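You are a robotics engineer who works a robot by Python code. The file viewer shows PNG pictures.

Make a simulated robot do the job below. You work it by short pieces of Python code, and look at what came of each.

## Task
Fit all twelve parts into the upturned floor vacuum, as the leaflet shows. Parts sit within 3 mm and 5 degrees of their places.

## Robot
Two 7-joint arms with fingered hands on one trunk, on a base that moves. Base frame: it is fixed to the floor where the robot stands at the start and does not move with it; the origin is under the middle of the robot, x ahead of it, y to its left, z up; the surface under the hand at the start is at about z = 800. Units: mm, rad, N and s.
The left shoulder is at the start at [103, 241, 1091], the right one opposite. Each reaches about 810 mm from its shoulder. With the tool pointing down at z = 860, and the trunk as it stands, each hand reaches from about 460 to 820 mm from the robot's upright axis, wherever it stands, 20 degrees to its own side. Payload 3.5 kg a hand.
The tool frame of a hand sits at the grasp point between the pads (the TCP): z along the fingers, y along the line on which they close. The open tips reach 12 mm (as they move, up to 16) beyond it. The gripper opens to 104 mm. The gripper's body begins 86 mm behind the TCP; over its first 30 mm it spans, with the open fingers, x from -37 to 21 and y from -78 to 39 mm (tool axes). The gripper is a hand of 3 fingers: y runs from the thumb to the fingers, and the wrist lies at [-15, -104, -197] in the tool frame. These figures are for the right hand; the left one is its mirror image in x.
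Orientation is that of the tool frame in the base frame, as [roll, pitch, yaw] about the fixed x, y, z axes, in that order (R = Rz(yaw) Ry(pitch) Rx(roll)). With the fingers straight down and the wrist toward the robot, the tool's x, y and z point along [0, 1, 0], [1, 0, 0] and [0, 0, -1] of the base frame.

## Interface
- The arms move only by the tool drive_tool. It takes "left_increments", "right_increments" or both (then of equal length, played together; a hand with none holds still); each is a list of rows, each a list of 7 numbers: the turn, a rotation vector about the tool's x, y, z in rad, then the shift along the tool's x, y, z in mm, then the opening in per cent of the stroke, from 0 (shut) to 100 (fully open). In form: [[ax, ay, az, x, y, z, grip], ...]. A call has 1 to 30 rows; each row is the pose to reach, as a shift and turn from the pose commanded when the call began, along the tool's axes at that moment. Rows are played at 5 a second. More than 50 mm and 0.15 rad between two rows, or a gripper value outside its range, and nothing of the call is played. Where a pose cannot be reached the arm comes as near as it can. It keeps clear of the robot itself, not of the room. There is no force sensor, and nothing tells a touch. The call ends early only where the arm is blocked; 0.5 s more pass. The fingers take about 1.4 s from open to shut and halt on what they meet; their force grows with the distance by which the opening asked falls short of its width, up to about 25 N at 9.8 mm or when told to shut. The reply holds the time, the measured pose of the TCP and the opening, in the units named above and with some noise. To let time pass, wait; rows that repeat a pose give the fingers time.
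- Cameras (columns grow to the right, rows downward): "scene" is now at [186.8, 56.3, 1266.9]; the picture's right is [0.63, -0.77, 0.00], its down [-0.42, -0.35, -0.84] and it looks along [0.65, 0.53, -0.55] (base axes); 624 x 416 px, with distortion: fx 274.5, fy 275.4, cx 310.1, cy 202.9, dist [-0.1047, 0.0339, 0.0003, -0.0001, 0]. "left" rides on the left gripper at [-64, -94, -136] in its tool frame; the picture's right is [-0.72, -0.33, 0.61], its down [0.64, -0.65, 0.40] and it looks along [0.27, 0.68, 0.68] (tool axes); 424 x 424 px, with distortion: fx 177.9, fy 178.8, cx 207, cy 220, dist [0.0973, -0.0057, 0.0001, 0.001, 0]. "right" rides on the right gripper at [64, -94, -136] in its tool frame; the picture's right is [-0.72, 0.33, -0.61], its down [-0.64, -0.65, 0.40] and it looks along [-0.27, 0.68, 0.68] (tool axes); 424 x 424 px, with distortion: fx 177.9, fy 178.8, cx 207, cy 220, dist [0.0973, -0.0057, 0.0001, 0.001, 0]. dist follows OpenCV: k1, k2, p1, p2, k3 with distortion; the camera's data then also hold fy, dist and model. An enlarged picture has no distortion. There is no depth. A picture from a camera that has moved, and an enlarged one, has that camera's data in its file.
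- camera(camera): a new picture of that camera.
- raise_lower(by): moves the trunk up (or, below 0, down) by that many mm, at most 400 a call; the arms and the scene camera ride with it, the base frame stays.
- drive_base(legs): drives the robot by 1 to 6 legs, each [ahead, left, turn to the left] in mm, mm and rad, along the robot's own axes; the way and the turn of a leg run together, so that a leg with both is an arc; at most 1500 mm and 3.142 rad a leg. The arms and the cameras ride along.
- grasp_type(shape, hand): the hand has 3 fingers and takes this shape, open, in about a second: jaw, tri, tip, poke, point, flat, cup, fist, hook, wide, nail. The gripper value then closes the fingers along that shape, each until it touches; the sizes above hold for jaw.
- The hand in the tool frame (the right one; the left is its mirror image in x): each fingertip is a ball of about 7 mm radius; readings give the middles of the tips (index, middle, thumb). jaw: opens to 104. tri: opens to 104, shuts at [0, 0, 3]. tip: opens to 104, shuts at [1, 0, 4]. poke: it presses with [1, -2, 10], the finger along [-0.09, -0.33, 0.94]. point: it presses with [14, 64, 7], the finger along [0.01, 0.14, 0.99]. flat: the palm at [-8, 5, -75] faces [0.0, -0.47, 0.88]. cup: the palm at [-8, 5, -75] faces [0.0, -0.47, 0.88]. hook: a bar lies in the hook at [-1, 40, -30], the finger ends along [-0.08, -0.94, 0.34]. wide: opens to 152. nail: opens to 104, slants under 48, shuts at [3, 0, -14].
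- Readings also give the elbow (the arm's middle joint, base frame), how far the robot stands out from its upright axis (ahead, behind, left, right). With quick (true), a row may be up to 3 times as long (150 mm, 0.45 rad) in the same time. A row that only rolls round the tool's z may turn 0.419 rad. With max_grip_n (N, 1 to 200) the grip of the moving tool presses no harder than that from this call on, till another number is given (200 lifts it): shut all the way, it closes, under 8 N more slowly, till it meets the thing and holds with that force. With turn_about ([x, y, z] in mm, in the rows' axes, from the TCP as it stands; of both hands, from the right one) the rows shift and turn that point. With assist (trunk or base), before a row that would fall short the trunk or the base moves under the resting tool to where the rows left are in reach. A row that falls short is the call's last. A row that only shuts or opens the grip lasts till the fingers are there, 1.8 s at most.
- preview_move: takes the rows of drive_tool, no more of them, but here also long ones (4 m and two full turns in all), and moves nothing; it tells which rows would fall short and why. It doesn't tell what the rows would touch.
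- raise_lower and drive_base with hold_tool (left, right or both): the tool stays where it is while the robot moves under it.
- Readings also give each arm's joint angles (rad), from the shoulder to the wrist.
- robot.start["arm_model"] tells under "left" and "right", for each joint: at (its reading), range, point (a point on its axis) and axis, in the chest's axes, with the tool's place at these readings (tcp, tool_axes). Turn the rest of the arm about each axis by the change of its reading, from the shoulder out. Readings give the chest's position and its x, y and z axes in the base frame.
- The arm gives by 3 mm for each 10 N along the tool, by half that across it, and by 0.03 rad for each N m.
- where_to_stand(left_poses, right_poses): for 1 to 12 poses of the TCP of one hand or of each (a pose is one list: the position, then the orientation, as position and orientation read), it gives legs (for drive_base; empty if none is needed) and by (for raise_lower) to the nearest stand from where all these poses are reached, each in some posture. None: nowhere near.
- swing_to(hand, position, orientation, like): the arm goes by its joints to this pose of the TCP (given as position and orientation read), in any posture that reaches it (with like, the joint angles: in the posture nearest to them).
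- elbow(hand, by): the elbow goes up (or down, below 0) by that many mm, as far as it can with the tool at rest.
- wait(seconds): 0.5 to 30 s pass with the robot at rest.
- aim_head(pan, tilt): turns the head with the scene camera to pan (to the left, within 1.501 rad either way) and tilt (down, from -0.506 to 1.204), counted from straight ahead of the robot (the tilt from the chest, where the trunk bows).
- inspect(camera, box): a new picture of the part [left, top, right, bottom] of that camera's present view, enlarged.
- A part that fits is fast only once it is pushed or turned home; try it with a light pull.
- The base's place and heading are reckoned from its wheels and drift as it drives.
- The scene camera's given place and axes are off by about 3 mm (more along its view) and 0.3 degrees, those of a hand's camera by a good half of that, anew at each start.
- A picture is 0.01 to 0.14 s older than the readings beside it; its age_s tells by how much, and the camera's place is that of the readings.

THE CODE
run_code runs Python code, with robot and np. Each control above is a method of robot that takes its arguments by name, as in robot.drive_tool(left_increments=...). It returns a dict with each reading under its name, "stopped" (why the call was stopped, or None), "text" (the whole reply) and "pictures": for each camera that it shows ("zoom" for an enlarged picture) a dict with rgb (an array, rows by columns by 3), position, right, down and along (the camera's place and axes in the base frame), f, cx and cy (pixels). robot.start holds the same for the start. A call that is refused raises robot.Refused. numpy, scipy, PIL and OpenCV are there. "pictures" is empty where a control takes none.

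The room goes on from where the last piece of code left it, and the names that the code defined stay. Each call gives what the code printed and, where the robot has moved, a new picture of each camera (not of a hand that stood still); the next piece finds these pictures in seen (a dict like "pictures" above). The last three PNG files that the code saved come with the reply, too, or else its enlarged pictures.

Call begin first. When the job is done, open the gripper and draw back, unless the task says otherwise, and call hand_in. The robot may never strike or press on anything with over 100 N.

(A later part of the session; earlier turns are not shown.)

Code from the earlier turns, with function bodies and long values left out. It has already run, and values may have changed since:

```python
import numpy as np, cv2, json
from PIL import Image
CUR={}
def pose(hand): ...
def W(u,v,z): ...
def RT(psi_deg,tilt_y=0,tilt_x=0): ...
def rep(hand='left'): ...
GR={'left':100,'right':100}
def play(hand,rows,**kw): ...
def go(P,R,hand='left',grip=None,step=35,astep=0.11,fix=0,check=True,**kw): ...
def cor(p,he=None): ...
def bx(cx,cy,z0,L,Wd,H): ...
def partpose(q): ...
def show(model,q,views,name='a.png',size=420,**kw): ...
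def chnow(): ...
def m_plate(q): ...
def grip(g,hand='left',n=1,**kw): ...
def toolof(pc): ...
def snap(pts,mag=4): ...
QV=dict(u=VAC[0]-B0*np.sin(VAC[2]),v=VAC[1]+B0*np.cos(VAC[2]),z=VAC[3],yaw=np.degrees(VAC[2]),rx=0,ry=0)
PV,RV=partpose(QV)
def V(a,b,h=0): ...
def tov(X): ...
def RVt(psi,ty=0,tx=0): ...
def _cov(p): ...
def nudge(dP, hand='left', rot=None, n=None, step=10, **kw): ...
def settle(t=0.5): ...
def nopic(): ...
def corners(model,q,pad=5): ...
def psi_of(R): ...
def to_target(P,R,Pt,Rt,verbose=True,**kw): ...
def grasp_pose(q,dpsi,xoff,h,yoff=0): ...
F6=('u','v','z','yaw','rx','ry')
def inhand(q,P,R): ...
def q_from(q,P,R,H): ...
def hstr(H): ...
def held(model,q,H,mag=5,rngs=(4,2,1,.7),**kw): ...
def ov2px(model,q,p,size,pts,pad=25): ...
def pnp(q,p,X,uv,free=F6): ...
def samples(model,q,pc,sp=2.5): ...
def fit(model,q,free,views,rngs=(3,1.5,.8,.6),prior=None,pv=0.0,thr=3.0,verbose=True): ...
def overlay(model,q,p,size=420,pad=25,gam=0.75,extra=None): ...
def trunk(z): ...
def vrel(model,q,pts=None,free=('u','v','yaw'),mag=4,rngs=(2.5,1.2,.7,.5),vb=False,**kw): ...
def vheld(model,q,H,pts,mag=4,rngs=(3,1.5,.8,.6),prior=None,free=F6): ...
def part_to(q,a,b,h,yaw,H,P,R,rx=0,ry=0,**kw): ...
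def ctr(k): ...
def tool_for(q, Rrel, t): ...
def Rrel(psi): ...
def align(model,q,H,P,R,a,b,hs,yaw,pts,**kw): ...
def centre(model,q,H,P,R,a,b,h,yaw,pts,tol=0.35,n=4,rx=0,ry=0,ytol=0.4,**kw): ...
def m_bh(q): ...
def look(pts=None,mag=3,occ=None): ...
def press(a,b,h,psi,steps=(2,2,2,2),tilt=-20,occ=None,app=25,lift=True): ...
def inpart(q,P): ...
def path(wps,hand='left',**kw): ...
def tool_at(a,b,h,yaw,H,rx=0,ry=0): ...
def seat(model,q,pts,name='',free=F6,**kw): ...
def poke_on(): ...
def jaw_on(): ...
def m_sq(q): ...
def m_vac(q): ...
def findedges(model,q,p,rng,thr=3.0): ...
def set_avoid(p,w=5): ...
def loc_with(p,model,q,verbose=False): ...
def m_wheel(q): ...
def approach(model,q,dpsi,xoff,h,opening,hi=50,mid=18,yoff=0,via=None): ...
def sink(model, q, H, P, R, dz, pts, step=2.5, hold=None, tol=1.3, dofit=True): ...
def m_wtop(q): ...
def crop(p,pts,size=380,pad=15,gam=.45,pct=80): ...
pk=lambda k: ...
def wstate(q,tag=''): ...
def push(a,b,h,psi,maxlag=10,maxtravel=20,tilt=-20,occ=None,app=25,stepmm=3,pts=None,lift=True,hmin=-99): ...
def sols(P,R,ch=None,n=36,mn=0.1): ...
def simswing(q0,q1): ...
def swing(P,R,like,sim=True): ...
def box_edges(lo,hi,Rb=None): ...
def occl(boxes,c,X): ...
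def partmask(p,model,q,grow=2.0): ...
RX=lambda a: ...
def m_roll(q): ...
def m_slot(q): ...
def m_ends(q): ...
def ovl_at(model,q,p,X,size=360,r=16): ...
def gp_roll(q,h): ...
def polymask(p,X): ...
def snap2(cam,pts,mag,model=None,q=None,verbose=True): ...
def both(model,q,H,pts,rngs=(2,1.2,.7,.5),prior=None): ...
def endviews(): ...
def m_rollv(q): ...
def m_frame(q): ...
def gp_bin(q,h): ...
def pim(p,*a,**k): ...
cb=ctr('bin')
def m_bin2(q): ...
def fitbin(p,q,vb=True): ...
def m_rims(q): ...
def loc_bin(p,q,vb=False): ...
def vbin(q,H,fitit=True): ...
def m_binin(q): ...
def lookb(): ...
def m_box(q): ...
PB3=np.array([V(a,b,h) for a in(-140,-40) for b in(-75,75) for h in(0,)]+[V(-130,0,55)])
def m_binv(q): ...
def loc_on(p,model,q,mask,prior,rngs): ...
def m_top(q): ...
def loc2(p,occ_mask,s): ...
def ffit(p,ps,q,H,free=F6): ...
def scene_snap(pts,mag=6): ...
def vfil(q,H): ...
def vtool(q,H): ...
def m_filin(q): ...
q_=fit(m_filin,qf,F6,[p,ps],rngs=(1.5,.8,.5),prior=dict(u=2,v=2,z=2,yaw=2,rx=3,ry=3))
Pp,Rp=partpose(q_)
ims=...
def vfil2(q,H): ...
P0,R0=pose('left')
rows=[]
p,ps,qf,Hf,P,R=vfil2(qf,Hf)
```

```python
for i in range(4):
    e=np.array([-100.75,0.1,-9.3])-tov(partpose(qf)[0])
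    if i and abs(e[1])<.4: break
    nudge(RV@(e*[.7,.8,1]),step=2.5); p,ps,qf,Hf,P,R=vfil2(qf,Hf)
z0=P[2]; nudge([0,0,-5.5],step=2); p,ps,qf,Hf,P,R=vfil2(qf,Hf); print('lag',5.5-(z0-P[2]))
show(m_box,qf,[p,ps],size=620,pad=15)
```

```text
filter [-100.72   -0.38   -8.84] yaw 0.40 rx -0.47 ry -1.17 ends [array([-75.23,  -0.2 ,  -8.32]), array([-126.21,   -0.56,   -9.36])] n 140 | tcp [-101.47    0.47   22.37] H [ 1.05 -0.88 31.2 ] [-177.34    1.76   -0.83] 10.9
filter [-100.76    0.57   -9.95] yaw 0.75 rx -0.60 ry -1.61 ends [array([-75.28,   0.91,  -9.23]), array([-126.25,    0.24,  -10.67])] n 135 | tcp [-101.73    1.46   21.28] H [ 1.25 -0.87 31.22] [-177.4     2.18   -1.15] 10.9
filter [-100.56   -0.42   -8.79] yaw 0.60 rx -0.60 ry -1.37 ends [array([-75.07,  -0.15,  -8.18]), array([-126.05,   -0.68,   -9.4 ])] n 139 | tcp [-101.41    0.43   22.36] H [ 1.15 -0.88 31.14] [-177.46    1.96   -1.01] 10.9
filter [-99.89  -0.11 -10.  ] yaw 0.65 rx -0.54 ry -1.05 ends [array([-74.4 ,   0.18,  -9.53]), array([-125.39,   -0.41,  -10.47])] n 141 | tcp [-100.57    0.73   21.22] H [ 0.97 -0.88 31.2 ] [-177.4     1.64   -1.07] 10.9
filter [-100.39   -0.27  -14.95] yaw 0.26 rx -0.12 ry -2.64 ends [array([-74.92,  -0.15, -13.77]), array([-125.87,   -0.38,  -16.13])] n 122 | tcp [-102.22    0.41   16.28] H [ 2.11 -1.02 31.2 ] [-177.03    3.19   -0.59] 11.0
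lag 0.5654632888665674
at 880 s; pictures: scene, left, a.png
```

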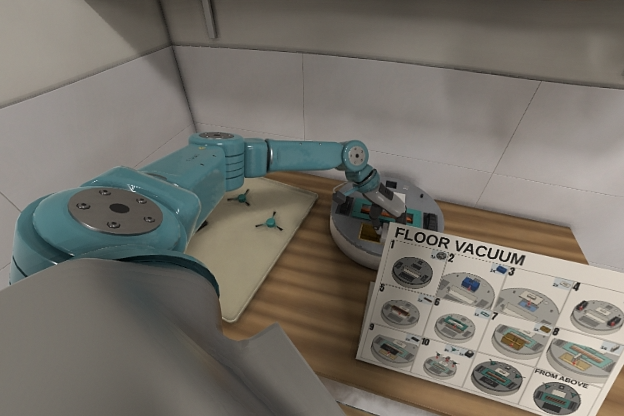

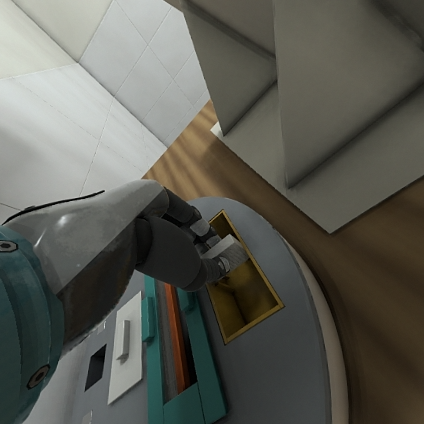

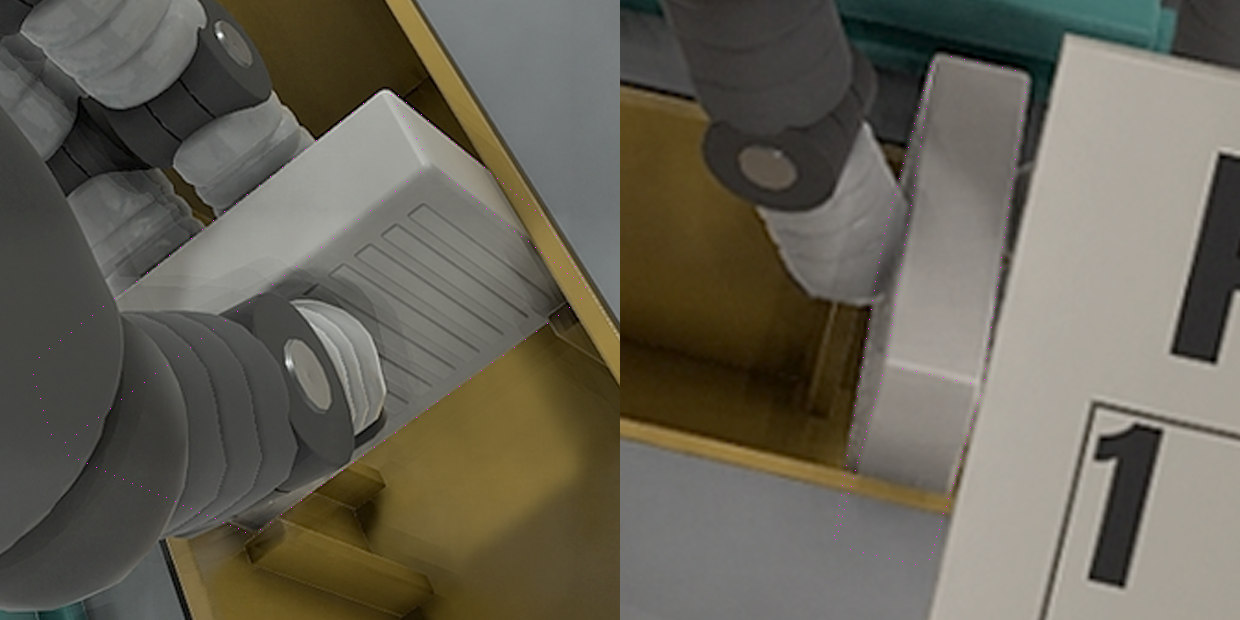

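```python
for i in range(6):
    h=tov(partpose(qf)[0])[2]; dz=min(8,h+45.3)
    if dz<0.8: break
    e=(np.array([-100.9,0.8])-tov(P)[:2])*.7; z0=P[2]
    nudge(RV@np.r_[e,-dz],step=2.5); p,ps,qf,Hf,P,R=vfil2(qf,Hf); lag=dz-(z0-P[2]); print('dz %.1f lag %.2f'%(dz,lag))
    if lag>2 or h-tov(partpose(qf)[0])[2]<dz-2.5: break
show(m_box,qf,[p,ps],size=620,pad=15)
```

```text
filter [-100.54   -0.12  -22.98] yaw -0.47 rx -1.37 ry -0.94 ends [array([-75.04,  -0.33, -22.56]), array([-126.04,    0.09,  -23.4 ])] n 113 | tcp [-101.53    0.87    8.51] H [ 1.28 -0.76 31.49] [-178.19    1.45    0.03] 10.2
dz 8.0 lag 0.23
filter [-99.98  -0.13 -31.53] yaw 0.67 rx -0.67 ry -1.59 ends [array([-74.49,   0.17, -30.82]), array([-125.46,   -0.42,  -32.23])] n 97 | tcp [-101.39    0.94    0.28] H [ 1.69 -0.71 31.8 ] [-177.51    2.13   -1.07] 9.4
dz 8.0 lag -0.23
filter [-99.76   0.57 -40.04] yaw -0.02 rx 0.06 ry -0.39 ends [array([-74.26,   0.56, -39.86]), array([-125.26,    0.58,  -40.21])] n 78 | tcp [-100.52    0.95   -7.8 ] H [ 1.04 -1.4  32.2 ] [-176.79    0.92   -0.45] 8.5
dz 8.0 lag -0.08
filter [-100.54    0.73  -44.57] yaw 0.14 rx -0.14 ry -0.10 ends [array([-75.04,   0.79, -44.53]), array([-126.04,    0.67,  -44.61])] n 67 | tcp [-100.73    1.64  -12.85] H [ 0.48 -0.83 31.71] [-177.01    0.63   -0.62] 9.3
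dz 5.3 lag 0.21
at 887 s; pictures: scene, left, a.png
```

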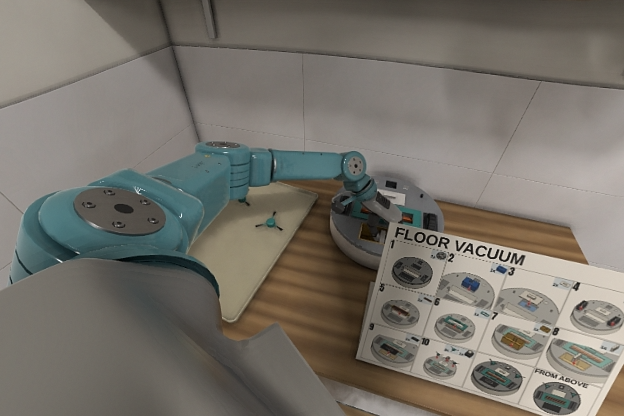

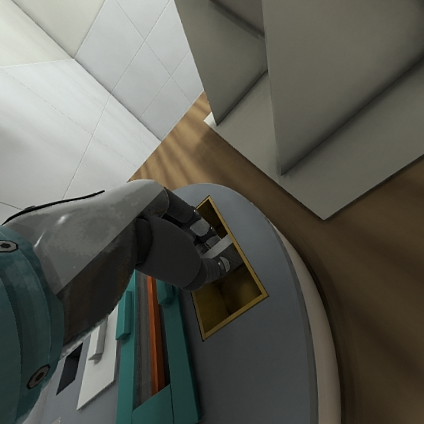

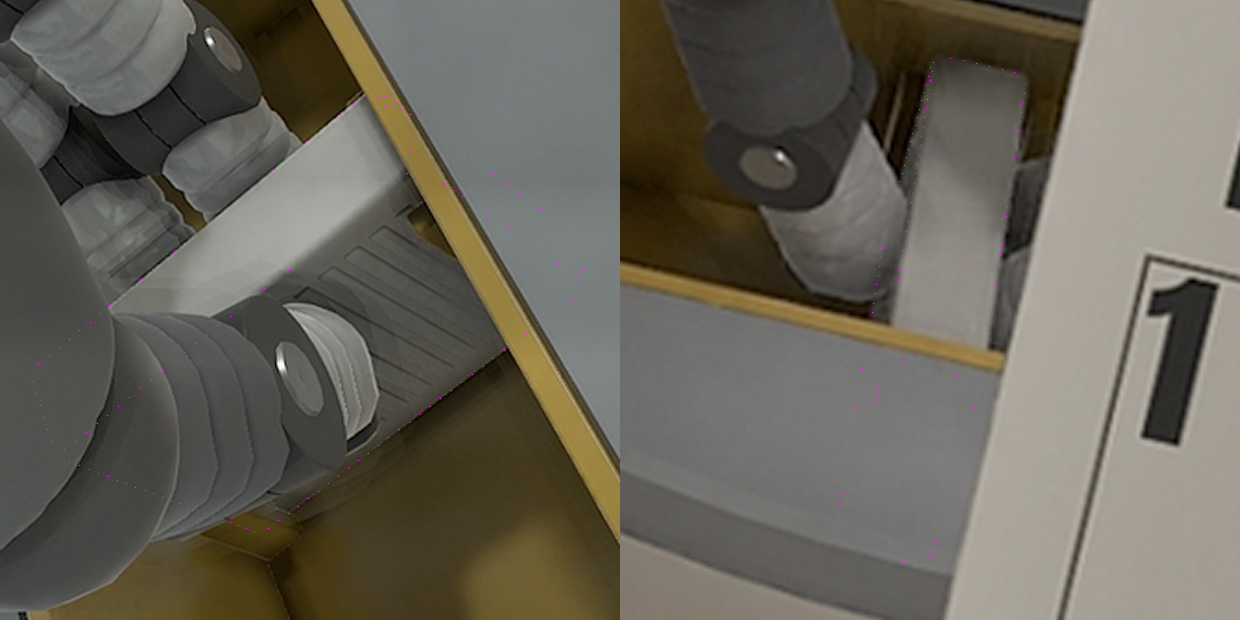

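```python
nudge([0,0,-0.8],step=1); grip(14); grip(24); settle(); nudge([0,0,35],step=6); go(V(-100.6,5,75),RVt(-90,0,-22))
poke_on()
def vloc(q):
    settle(); p=snap(PB3,5); p['pc']=cor(p); a=loc2(p,partmask(p,m_box,q,2),2); P,R=toolof(p['pc']); return p,P,R,a[3]
def m_filtop(q):
    P,R=partpose(q); o=R.T@(V(cb[0],0.1,-0.1)-P)
    return {'boxes':m_box(q)['boxes'],'occ':[(np.array([o[0]-80,-70,-60.]),np.array([o[0]-26.1,70,o[2]]))]+[bx(o[0]+sx*23.1,o[1]+sy*8.1,0,6,3,34) for sx in(1,-1) for sy in(1,-1)]}
def filstate(p,q):
    q2=fit(m_filtop,q,F6,[p],rngs=(1.2,.7,.5),prior=dict(u=.4,v=1.5,z=1.5,yaw=1.5,rx=1.5,ry=1),verbose=False); Pp,Rp=partpose(q2)
    return q2,'top %s yaw %.2f rx %.2f n %d'%(tov(Pp+Rp[:,2]*37.5),q2['yaw']-QV['yaw'],q2['rx'],fit.n)
p,P,R,n=vloc(qf); qf,s=filstate(p,qf); print(s,tov(P))
def push2(a,b,h,R0,loc,maxlag=9,maxtravel=8,app=15,state=None,stepmm=3):
    tip=np.array([-1.5,1.0,3.1]); Pt=V(a,b,h+7)-R0@tip
    go(Pt+[0,0,app],R0); p,P,R,n=loc(); to_target(P,R,Pt+[0,0,3],R0,verbose=False,step=5)
    p,P,R,n=loc(); e=Pt+[0,0,3]-P; nudge([e[0],e[1],e[2]-3],step=2); c=0
    while True:
        nudge([0,0,-stepmm],step=1.5); c+=stepmm; p,P,R,n=loc(); t=np.array(CUR['left_fingertips'][0]); s=Pt[2]-P[2]; T_=tov(P+R@t)
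        print('over',c,'sink %.2f lag %.2f'%(s,c-s),'tip',T_,'n',n,state(p) if state else '')
        if c-s>maxlag or s>maxtravel or np.hypot(T_[0]-a,T_[1]-b)>4: break
    nudge([0,0,c+app],step=5); return p
p=push2(cb[0],0.1,-7.5,RVt(-90,0,-22),lambda:vloc(qf),maxlag=7.5,state=lambda p:filstate(p,qf)[1])
go(V(-100.6,5,75),RVt(-90,0,-22)); p,P,R,n=vloc(qf); qf,s=filstate(p,qf); print(s)
show(m_filtop,qf,[p],size=700,pad=35)
```

```text
top [-100.87    1.47   -7.05] yaw 0.25 rx -0.45 n 75 [-97.71   5.04  74.03]
over 3 sink 1.73 lag 1.27 tip [-101.59    0.9    -2.25] n 174 top [-100.93    0.82   -7.28] yaw 0.24 rx -0.53 n 32
over 6 sink 1.88 lag 4.12 tip [-100.54   -0.35   -2.07] n 176 top [-100.86    0.08   -6.82] yaw 0.37 rx 0.91 n 31
over 9 sink 1.89 lag 7.11 tip [-101.51    0.09   -2.68] n 176 top [-100.89    0.2    -6.73] yaw 0.30 rx 0.89 n 32
over 12 sink 1.99 lag 10.01 tip [-101.48   -0.45   -2.41] n 174 top [-100.85    0.14   -6.8 ] yaw 0.37 rx 0.89 n 31
top [-101.03    1.38   -6.84] yaw 0.32 rx -0.50 n 75
at 908 s; pictures: scene, left, a.png
```

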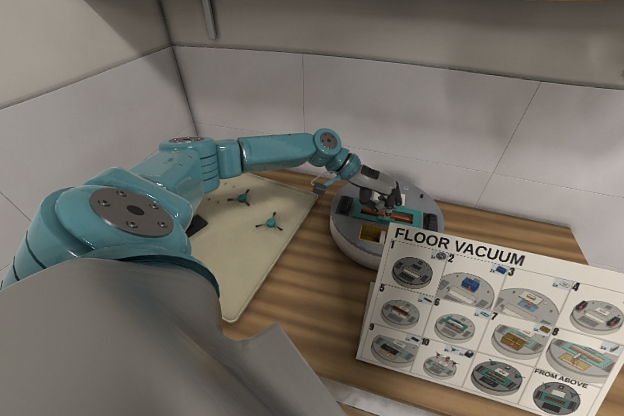

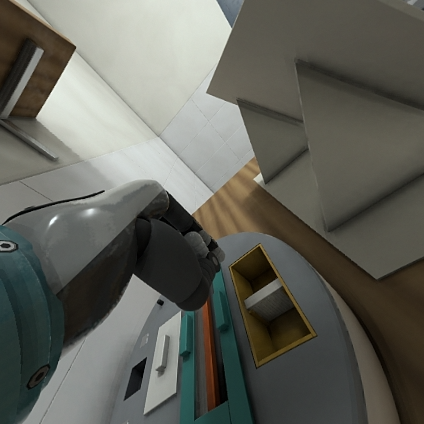

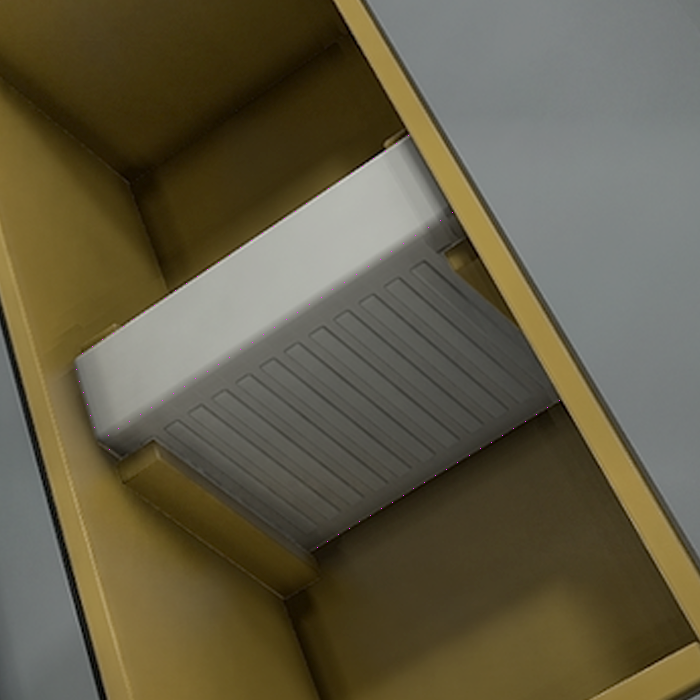

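```python
jaw_on(); grip(24); R0=RVt(-90); go(V(-102,0.5,25),R0); p,P,R,n=vloc(qf); to_target(P,R,V(-102,0.7,-10),R0,step=7)
p,P,R,n=vloc(qf); qf,s=filstate(p,qf); print(s,tov(P))
grip(0,max_grip_n=3); settle(); p,P,R,n=vloc(qf); qf,s=filstate(p,qf); print(s,tov(P),CUR['left_opening']); pa=p
nudge([0,0,5],step=1.5); p,P,R,n=vloc(qf); ps=scene_snap(PB3); loc2(ps,partmask(ps,m_box,qf,5),3); print(tov(P),CUR['left_opening'])
show(m_filtop,qf,[pa,p,ps],size=420,pad=10)
```

```text
move [ -3.53  -0.39 -36.49] rot deg [0.55 0.29 0.16]
top [-100.99    1.42   -6.72] yaw 0.45 rx -0.56 n 27 [-101.75    3.26   -9.29]
top [-101.04    1.44   -6.82] yaw 0.10 rx -0.40 n 24 [-101.72    2.39   -9.08] 7.7
[-101.9     2.33   -4.47] 7.4
at 919 s; pictures: scene, left, a.png
```

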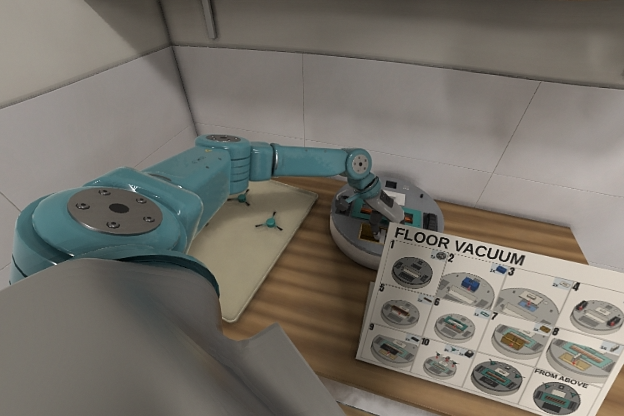

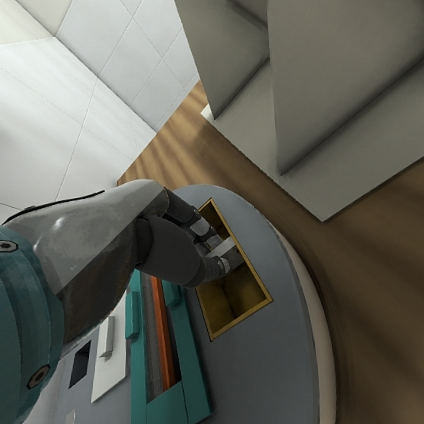

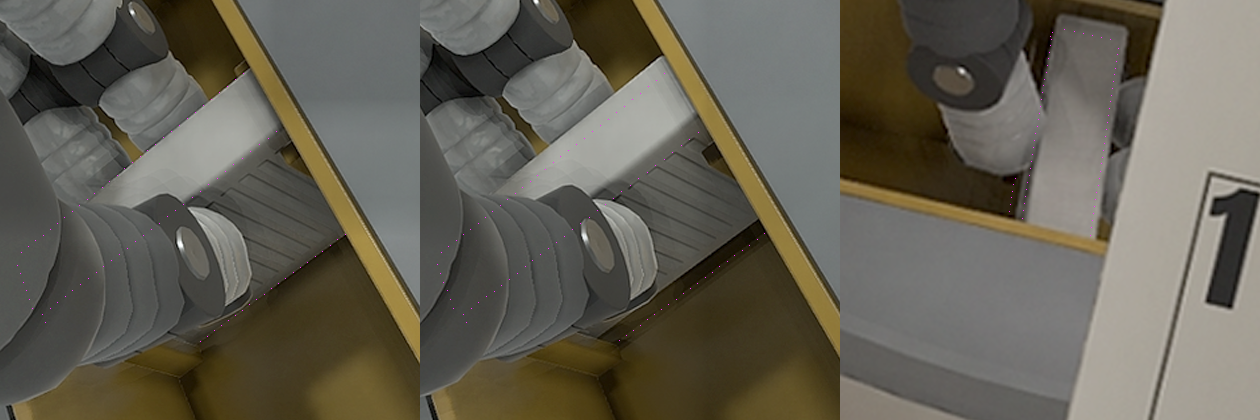

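```python
Hf=inhand(dict(qf,z=qf['z']+4.6),P,R)
nudge([0,0,-4],step=1.5); grip(20,max_grip_n=200); settle()
p,P,R,n=vloc(qf); to_target(P,R,V(-101.3,1.0,-15),RVt(-90),step=3)
grip(10); grip(3); settle(); p,P,R,n=vloc(qf); Hf=inhand(qf,P,R)
p,ps,qf,Hf,P,R=vfil2(qf,Hf)
nudge([0,0,3],step=1.5); p,ps,qf,Hf,P,R=vfil2(qf,Hf)
for i in range(4):
    Pp,Rp=partpose(qf); c_=tov(Pp+Rp[:,2]*18)
    if abs(c_[1]-0.1)<.3 and abs(qf['rx'])<.6: break
    part_to(qf,-100.63,0.1,-43,0,Hf,P,R,step=2,verbose=False); p,ps,qf,Hf,P,R=vfil2(qf,Hf)
show(m_filtop,qf,[p,ps],size=620,pad=10)
```

```text
move [-0.31 -1.15 -6.11] rot deg [-0.36 -0.01 -0.28]
filter [-100.63    0.62  -43.95] yaw -0.23 rx 1.56 ry -0.60 ends [array([-75.14,   0.52, -43.69]), array([-126.13,    0.72,  -44.22])] n 52 | tcp [-101.19    0.56  -15.06] H [ 0.47 -0.15 28.89] [-178.25    0.42    0.01] 10.4
filter [-100.63    0.6   -41.59] yaw -0.50 rx 1.88 ry -0.07 ends [array([-75.13,   0.38, -41.56]), array([-126.13,    0.82,  -41.62])] n 59 | tcp [-101.2     0.45  -12.59] H [ 0.47 -0.21 29.  ] [-178.01   -0.12    0.29] 10.4
filter [-100.54    0.71  -42.77] yaw 0.04 rx 0.10 ry 0.28 ends [array([-75.04,   0.73, -42.9 ]), array([-126.04,    0.7 ,  -42.65])] n 57 | tcp [-100.89    1.52  -13.73] H [ 0.4  -0.15 29.05] [-178.02   -0.18    0.57] 10.4
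filter [-100.51   -0.04  -41.64] yaw 1.12 rx -0.67 ry -0.57 ends [array([-75.02,   0.46, -41.39]), array([-126.01,   -0.54,  -41.89])] n 62 | tcp [-101.99    0.83  -12.8 ] H [ 1.51 -0.07 28.86] [-178.78    0.67   -0.54] 10.7
filter [-100.07   -0.49  -42.82] yaw 0.44 rx -0.07 ry -0.47 ends [array([-74.57,  -0.29, -42.61]), array([-125.57,   -0.68,  -43.02])] n 60 | tcp [-101.4     0.01  -13.73] H [ 1.51 -0.2  29.08] [-178.74    0.84   -1.2 ] 9.9
filter [-100.71    0.03  -43.62] yaw -0.32 rx -1.06 ry -0.50 ends [array([-75.21,  -0.11, -43.4 ]), array([-126.2 ,    0.17,  -43.85])] n 60 | tcp [-101.9     0.76  -14.61] H [ 1.63 -0.04 29.  ] [-179.61    1.35   -0.88] 9.6
at 931 s; pictures: scene, left, a.png
```

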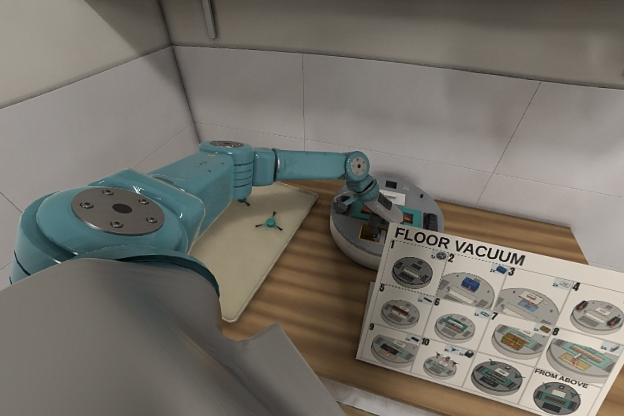

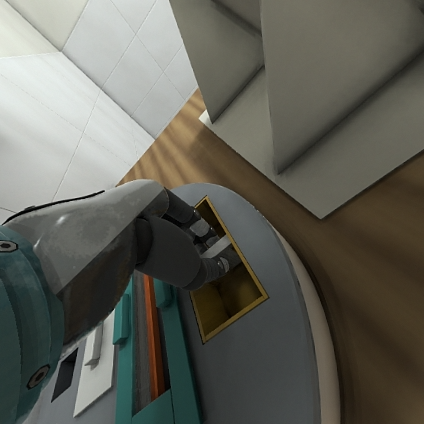

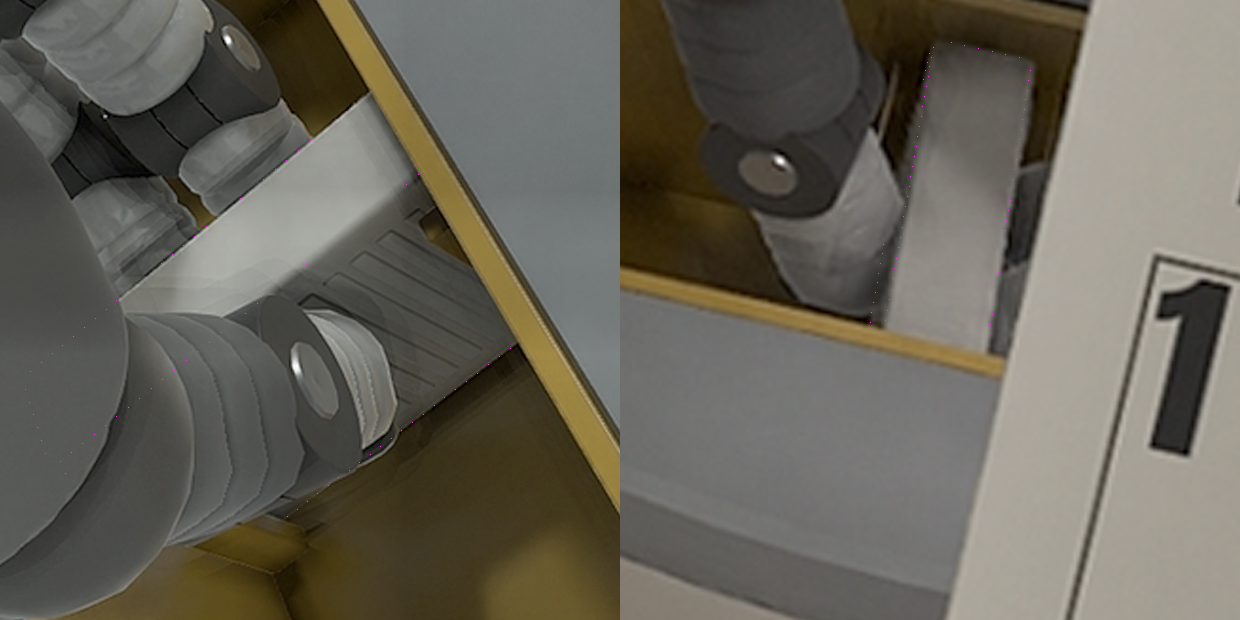

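```python
z0=P[2]; c=0
for i in range(4):
    nudge([0,0,-2.5],step=1.3); c+=2.5; p,ps,qf,Hf,P,R=vfil2(qf,Hf); print('   cmd',c,'lag %.2f'%(c-(z0-P[2])))
    if c-(z0-P[2])>7: break
lag=c-(z0-P[2]); nudge([0,0,max(lag-0.5,0)],step=2); grip(20); settle()
p,P,R,n=vloc(qf); qf,s=filstate(p,qf); print(s,tov(P))
to_target(P,R,V(-102,0.7,-11),RVt(-90),step=3)
grip(0,max_grip_n=3); settle(); p,P,R,n=vloc(qf); qf,s=filstate(p,qf); print(s,tov(P),CUR['left_opening']); pa=p
nudge([0,0,4],step=1.5); p,P,R,n=vloc(qf); ps=scene_snap(PB3); loc2(ps,partmask(ps,m_box,qf,5),3); print(tov(P),CUR['left_opening'])
show(m_filtop,qf,[pa,p,ps],size=420,pad=10)
```

```text
filter [-100.81    0.48  -45.3 ] yaw 0.14 rx -0.61 ry -0.16 ends [array([-75.31,   0.54, -45.23]), array([-126.31,    0.42,  -45.37])] n 56 | tcp [-102.17    1.22  -16.3 ] H [ 1.77 -0.08 28.99] [-179.08    0.97   -1.38] 10.2
   cmd 2.5 lag 0.81
filter [-100.65    0.47  -45.38] yaw 0.12 rx -0.27 ry -0.23 ends [array([-75.15,   0.52, -45.27]), array([-126.15,    0.41,  -45.48])] n 56 | tcp [-102.02    0.97  -16.67] H [ 1.74 -0.33 28.69] [-178.7     0.98   -1.33] 10.2
   cmd 5.0 lag 2.94
filter [-100.51    0.49  -45.28] yaw 0.26 rx 0.08 ry -1.04 ends [array([-75.02,   0.6 , -44.82]), array([-126.01,    0.38,  -45.74])] n 58 | tcp [-101.54    0.76  -16.97] H [ 1.37 -0.57 28.29] [-178.27    1.75   -1.35] 10.2
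   cmd 7.5 lag 5.14
filter [-100.65    0.64  -45.03] yaw 0.06 rx 0.10 ry -1.25 ends [array([-75.16,   0.66, -44.48]), array([-126.14,    0.61,  -45.59])] n 56 | tcp [-101.45    0.8   -17.22] H [ 1.12 -0.71 27.79] [-178.15    1.93   -1.14] 10.3
   cmd 10.0 lag 7.39
top [-101.33    1.09   -7.57] yaw 0.64 rx -0.33 n 21 [-101.7     1.66  -18.93]
move [-0.29 -0.96  7.93] rot deg [ 1.47 -0.83  1.25]
top [-101.29    1.02   -7.39] yaw 0.77 rx -0.56 n 21 [-103.11   -0.17  -10.09] 8.4
[-102.47    0.01   -6.9 ] 8.5
at 944 s; pictures: scene, left, a.png
```

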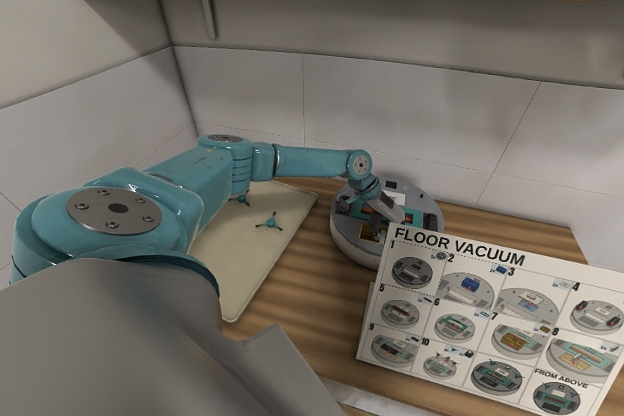

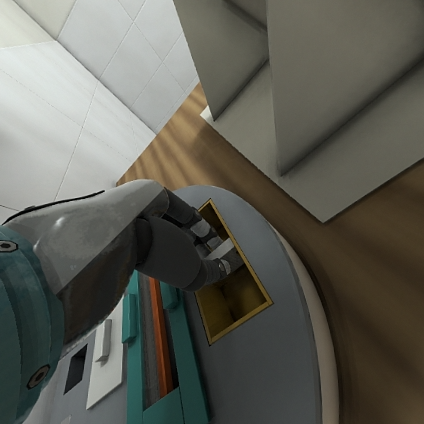

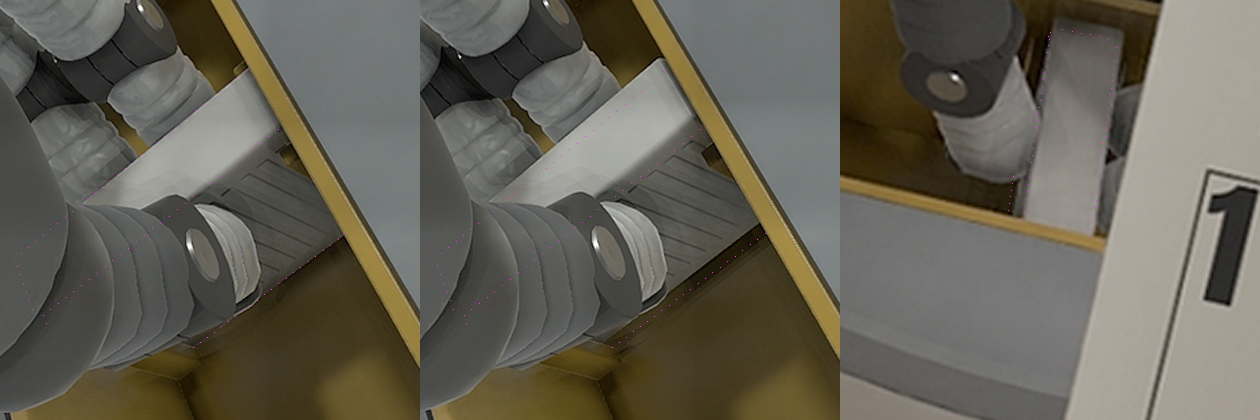

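```python
p,P,R,n=vloc(qf); nudge(RV@np.array([0.8,0,-3.8]),step=1.3); grip(14,max_grip_n=200); grip(24); settle()
nudge([0,0,35],step=6); go(V(-100.6,5,75),RVt(-90,0,-22)); poke_on()
p,P,R,n=vloc(qf); qf,s=filstate(p,qf); print(s,tov(P))
def st2(p):
    ps=scene_snap(PB3); loc2(ps,partmask(ps,m_box,qf,2),3); st2.ps=ps
    q2=fit(m_filtop,qf,F6,[p,ps],rngs=(2,1.2,.7,.5),prior=dict(u=.5,v=1.5,z=1.5,yaw=1.5,rx=1.5,ry=1),verbose=False); Pp,Rp=partpose(q2)
    return 'top %s yaw %.2f rx %.2f n %d'%(tov(Pp+Rp[:,2]*37.5),q2['yaw']-QV['yaw'],q2['rx'],fit.n)
p=push2(cb[0],0.5,-8.5,RVt(-90,0,-22),lambda:vloc(qf),maxlag=12,state=st2,stepmm=3.5)
show(m_filtop,qf,[p,st2.ps],size=620,pad=25)
go(V(-100.6,5,75),RVt(-90,0,-22)); p,P,R,n=vloc(qf); qf,s=filstate(p,qf); print(s,st2(p))
```

```text
top [-101.12    1.58   -6.76] yaw 0.61 rx -0.47 n 75 [-98.62   4.44  74.96]
over 3.5 sink 0.98 lag 2.52 tip [-101.98   -0.01   -2.15] n 175 top [-100.99    2.97   -5.3 ] yaw 0.18 rx -0.96 n 41
over 7.0 sink 1.21 lag 5.79 tip [-101.05   -1.02   -3.24] n 178 top [-100.71    2.85   -5.25] yaw -0.07 rx -1.05 n 43
over 10.5 sink 1.21 lag 9.29 tip [-101.77   -0.39   -2.41] n 177 top [-100.78    2.89   -5.23] yaw 0.07 rx -1.03 n 40
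over 14.0 sink 1.69 lag 12.31 tip [-100.27   -0.46   -3.37] n 178 top [-100.84    3.03   -5.17] yaw 0.32 rx -1.07 n 38
top [-101.1     1.68   -6.62] yaw 0.58 rx -0.52 n 75 top [-100.55    0.93   -7.51] yaw 0.21 rx -0.24 n 109
at 965 s; pictures: scene, left, a.png
```

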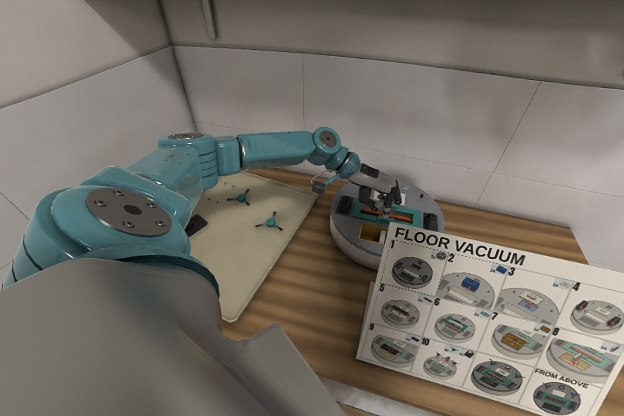

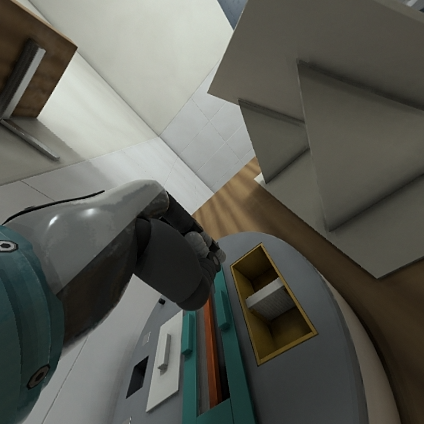

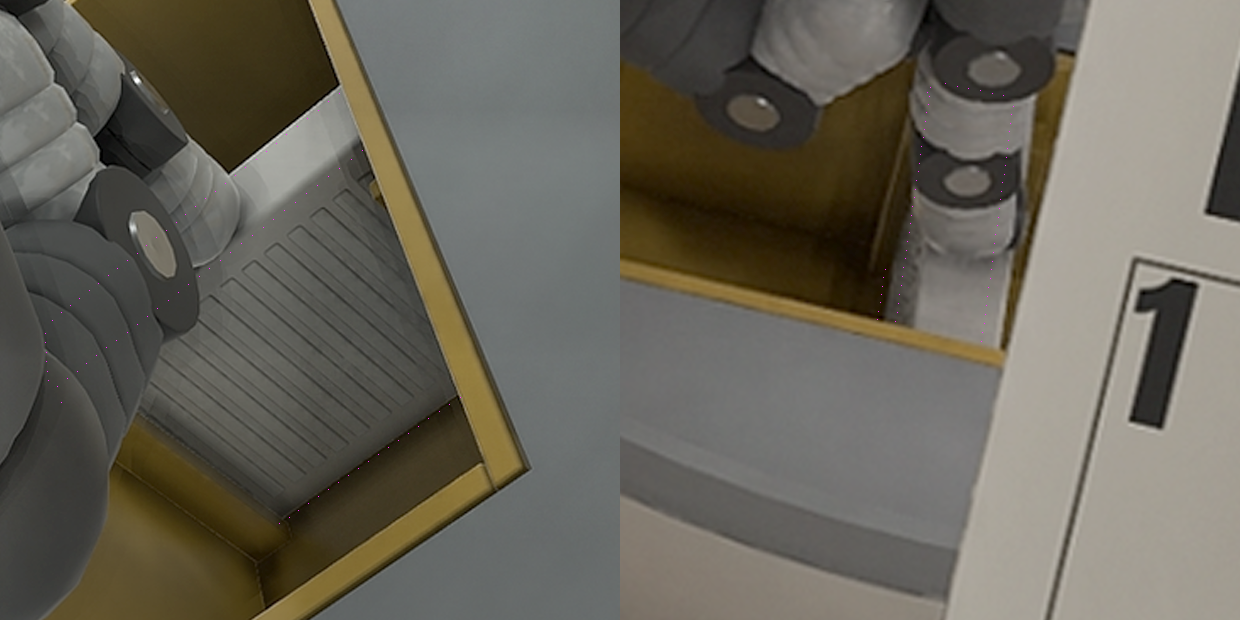

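```python
jaw_on(); grip(50)
c0=chnow(); print(c0[0])
def best(P,R,ch):
    s=[x for x in sols(P,R,ch,n=48,mn=0.02)]; o=[]
    for fam in(lambda q:q[2]<0 and q[0]>0 and q[4]>0,lambda q:q[2]>0 and q[0]<0.6 and q[4]>0,lambda q:q[4]<=0):
        t=[x for x in s if fam(x[1])]; o.append(max(t,key=lambda x:x[0]) if t else None)
    return o
for dz in(0,-100,60):
    ch=(c0[0]+[0,0,dz],c0[1]); print('--',dz)
    for nm,P_,R_ in[('place180',V(-100.6,0,20),RVt(180)),('pick-112',W(612,537,825),RT(-112)),('pick68',W(612,537,825),RT(68)),('pick-22',W(612,537,825),RT(-22))]:
        print(nm)
        for b_ in best(P_,R_,ch): print('    ',b_)
print([ (j['range']) for j in robot.start['arm_model']['left']['joints']] if 'joints' in robot.start['arm_model']['left'] else robot.start['arm_model']['left'])
```

```text
[ 122.9   33.1 1255.7]
-- 0
place180
     None
     None
     None
pick-112
     None
     None
     None
pick68
     (np.float64(0.53), [1.06, 1.77, -2.04, 1.6, 0.69, -0.76, 2.36], [416.0, 459.0, 1262.0])
     (np.float64(0.69), [-0.4, 0.51, 0.91, 1.6, 0.13, -1.32, 1.09], [286.0, 385.0, 1023.0])
     (np.float64(0.69), [0.03, 0.29, 1.22, 1.6, -0.19, -1.31, 0.59], [334.0, 287.0, 973.0])
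pick-22
     (np.float64(0.25), [2.26, 2.29, -2.31, 1.11, 1.96, -0.79, -1.14], [296.0, 467.0, 1136.0])
     (np.float64(0.73), [-0.35, 0.62, 1.27, 1.11, 1.18, -1.28, -1.14], [313.0, 404.0, 1043.0])
     (np.float64(0.65), [-0.39, 1.65, -1.23, 1.11, -1.9, -0.82, -2.36], [452.0, 437.0, 1246.0])
-- -100
place180
     None
     None
     None
pick-112
     None
     None
     None
pick68
     (np.float64(0.54), [0.88, 2.03, -1.67, 1.81, 0.87, -0.87, 2.11], [370.0, 468.0, 1228.0])
     (np.float64(0.48), [-0.68, 0.7, 1.03, 1.81, 0.4, -1.53, 1.22], [281.0, 443.0, 989.0])
     (np.float64(0.7), [1.2, 0.36, 1.82, 1.81, -0.82, -1.03, -0.53], [551.0, 166.0, 1025.0])
pick-22
     (np.float64(0.36), [1.64, 2.21, -2.03, 1.36, 2.33, -0.68, -1.09], [289.0, 492.0, 1144.0])
     (np.float64(0.61), [-0.54, 0.68, 1.36, 1.36, 1.29, -1.4, -0.89], [293.0, 434.0, 976.0])
     (np.float64(0.63), [2.3, 1.15, 1.89, 1.36, -1.53, -1.18, -2.37], [508.0, 379.0, 1206.0])
-- 60
place180
     None
     None
     None
pick-112
     None
     None
     None
pick68
     (np.float64(0.42), [0.35, 1.55, -1.53, 1.41, 0.64, -0.64, 2.58], [454.0, 434.0, 1281.0])
     (np.float64(0.84), [-0.31, 0.47, 0.85, 1.41, 0.04, -1.15, 1.09], [295.0, 365.0, 1067.0])
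     (np.float64(0.82), [-0.24, 0.42, 0.92, 1.41, -0.02, -1.15, 1.0], [299.0, 347.0, 1056.0])
pick-22
     (np.float64(0.21), [2.61, 2.36, -2.35, 0.85, 1.77, -0.89, -1.31], [321.0, 434.0, 1141.0])
     (np.float64(0.81), [-0.25, 0.65, 1.21, 0.85, 1.19, -1.16, -1.34], [336.0, 394.0, 1099.0])
     (np.float64(0.75), [-0.2, 1.41, -1.27, 0.85, -2.11, -0.76, -2.25], [430.0, 440.0, 1241.0])
{'at': [-0.02461, 1.48842, 1.37549, 2.04046, 1.74707, -2.0101, 0.43197], 'range': [[-1.15192, 2.96706], [-0.40143, 2.56563], [-2.56563, 2.56563], [0.03491, 2.51327], [-2.86234, 2.86234], [-2.00713, 2.00713], [-3.00197, 3.00197]], 'point': [[20.0, 173.5, 0.0], [20.0, 240.5, 0.0], [19.8, 330.7, -7.4], [25.7, 543.4, 3.2], [45.9, 536.2, 94.3], [82.9, 464.4, 265.5], [125.3, 464.5, 230.5]], 'axis': [[0.0, -1.0, 0.0], [0.9997, 0.0, -0.0247], [0.002, -0.9966, 0.0822], [0.9759, -0.016, -0.2176], [-0.1954, 0.3791, -0.9045], [-0.2665, -0.9081, -0.3231], [-0.7711, -0.0002, 0.6367]], 'slides': [False, False, False, False, False, False, False], 'tcp': [230.3, 449.4, 98.0], 'tool_axes': [[-0.0001, 1.0, 0.0003], [0.9726, 0.0, 0.2326], [0.2326, 0.0003, -0.9726]]}
at 968 s; pictures: scene, left
```

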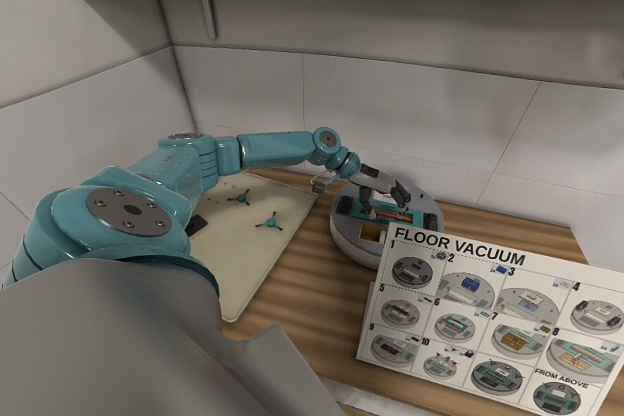

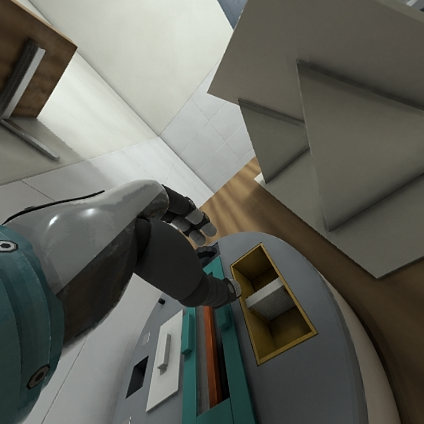

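```python
for dz in(0,-60):
    ch=(c0[0]+[0,0,dz],c0[1]); print('--',dz)
    for nm,P_,R_ in[('place-90',V(-100.6,0,20),RVt(-90)),('via',W(680,250,960),RT(-55)),('lidhi',W(612,537,900),RT(-22)),('cast pick',W(482,453,830),RT(-20)),('cast pick',W(482,453,830),RT(-65)),('cast place',V(117,0,10),RVt(0)),('postL',V(89,95,25),RVt(0)),('postR',V(89,-95,25),RVt(0)),('br1',W(721,302,820),RT(0)),('br2',W(790,441,820),RT(0))]:
        print(nm,[b_ and (b_[0],b_[1]) for b_ in best(P_,R_,ch)[:2]])
nopic()
```

```text
-- 0
place-90 [(np.float64(1.09), [1.04, 0.93, -1.13, 1.31, 1.72, -0.92, -0.85]), None]
via [(np.float64(0.68), [1.45, 1.83, -1.74, 1.83, 1.91, -0.62, -0.61]), (np.float64(0.68), [-0.41, 0.95, 0.72, 1.83, 1.4, -1.26, -0.55])]
lidhi [(np.float64(0.39), [1.7, 2.18, -2.14, 1.31, 2.39, -0.64, -1.17]), (np.float64(0.61), [-0.54, 0.67, 1.31, 1.31, 1.3, -1.34, -0.94])]
cast pick [(np.float64(0.13), [1.59, 2.42, -2.43, 1.82, 2.61, -0.18, -1.49]), (np.float64(0.51), [-0.59, 0.11, 1.31, 1.82, 1.2, -1.29, -0.95])]
cast pick [(np.float64(0.19), [1.85, 2.38, -2.34, 1.5, 2.27, -0.93, -1.83]), (np.float64(0.46), [-0.7, 0.43, 1.17, 1.5, 1.52, -1.54, -1.62])]
cast place [None, None]
postL [(np.float64(0.75), [0.95, 0.43, -0.04, 0.78, 0.09, -1.06, 0.37]), None]
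postR [None, None]
br1 [(np.float64(0.73), [1.07, 1.54, -1.83, 1.67, 0.33, -0.49, 1.72]), (np.float64(0.85), [-0.13, 0.5, 0.58, 1.67, 0.46, -1.09, 0.15])]
br2 [(np.float64(0.92), [0.01, 1.35, -0.5, 0.95, 1.79, -0.32, -0.08]), (np.float64(0.92), [0.36, 0.61, 1.05, 0.95, 0.42, -1.07, -0.64])]
-- -60
place-90 [(np.float64(1.03), [1.29, 1.02, -1.36, 1.41, 1.83, -0.92, -0.76]), (np.float64(0.02), [-1.11, 2.32, 0.56, 1.41, 2.84, -0.54, -1.3])]
via [(np.float64(0.63), [1.95, 1.91, -1.89, 1.88, 1.75, -0.97, -0.47]), (np.float64(0.63), [-0.52, 1.08, 0.89, 1.88, 1.52, -1.29, -0.45])]
lidhi [(np.float64(0.35), [1.46, 2.22, -1.91, 1.41, 2.44, -0.68, -1.1]), (np.float64(0.52), [-0.55, 0.71, 1.44, 1.41, 1.27, -1.49, -0.84])]
cast pick [(np.float64(0.08), [1.39, 2.49, -2.23, 1.96, 2.54, -0.21, -1.32]), (np.float64(0.51), [-0.55, 0.13, 1.46, 1.96, 1.2, -1.49, -0.85])]
cast pick [(np.float64(0.24), [1.43, 2.3, -2.18, 1.64, 2.62, -0.83, -1.96]), (np.float64(0.35), [-0.8, 0.45, 1.27, 1.64, 1.62, -1.59, -1.49])]
cast place [None, None]
postL [(np.float64(0.89), [1.14, 0.75, -0.83, 0.93, 0.66, -1.11, 0.71]), None]
postR [None, None]
br1 [(np.float64(0.7), [0.67, 1.69, -1.31, 1.81, 0.55, -0.54, 1.51]), (np.float64(0.7), [-0.1, 0.52, 0.67, 1.81, 0.48, -1.29, 0.15])]
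br2 [(np.float64(0.22), [1.73, 1.61, -2.35, 1.15, 1.86, -0.29, 0.06]), (np.float64(1.02), [-0.08, 0.92, 0.64, 1.15, 0.91, -0.98, -0.15])]
at 968 s; pictures: n.png
```

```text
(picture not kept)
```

```python
go(W(700,120,980),RT(-80)); trunk(1200)
go(W(670,300,960),RT(-55)); rep()
ql=dict(u=612,v=537,z=810,yaw=-22,L=134,W=70,H=3,hl=40,hw=12,hh=9,bev=0.6,rx=0,ry=0)
go(W(640,470,930),RT(-35)); rep(); settle(); L1=snap(corners(m_plate,ql,25),5)
go(W(612,537,915),RT(-22)); rep(); settle(); L2=snap(corners(m_plate,ql,25),5)
for g in(L1,L2): g['pc']=cor(g)
show(m_plate,ql,[L1,L2],size=620,pad=25,gam=0.5)
```

```text
chest [135.8, 29.8, 1200.3] None
left uvz [670.45 299.2  961.6 ] psi -55.3 zaxis [0.006, -0.005, -1.0] open 51.8 elbow [ 373.  467. 1263.] q [1.129, 2.037, -1.401, 1.843, 2.285, -0.679, -0.929] leaf {'wrist': 421, 'cam': 356, 'hand': 339, 'forearm': 421} stop None
left uvz [637.59 472.47 929.2 ] psi -34.5 zaxis [-0.004, 0.002, -1.0] open 51.8 elbow [ 316.  481. 1244.] q [1.36, 2.192, -1.763, 1.532, 2.47, -0.73, -1.164] leaf {'wrist': 561, 'cam': 489, 'hand': 501, 'forearm': 555} stop None
left uvz [614.44 536.37 913.9 ] psi -22.4 zaxis [0.0, -0.0, -1.0] open 51.8 elbow [ 293.  481. 1227.] q [1.463, 2.248, -1.878, 1.415, 2.473, -0.709, -1.134] leaf {'wrist': 608, 'cam': 530, 'hand': 561, 'forearm': 584} stop None
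at 976 s; pictures: scene, right, left, a.png
```

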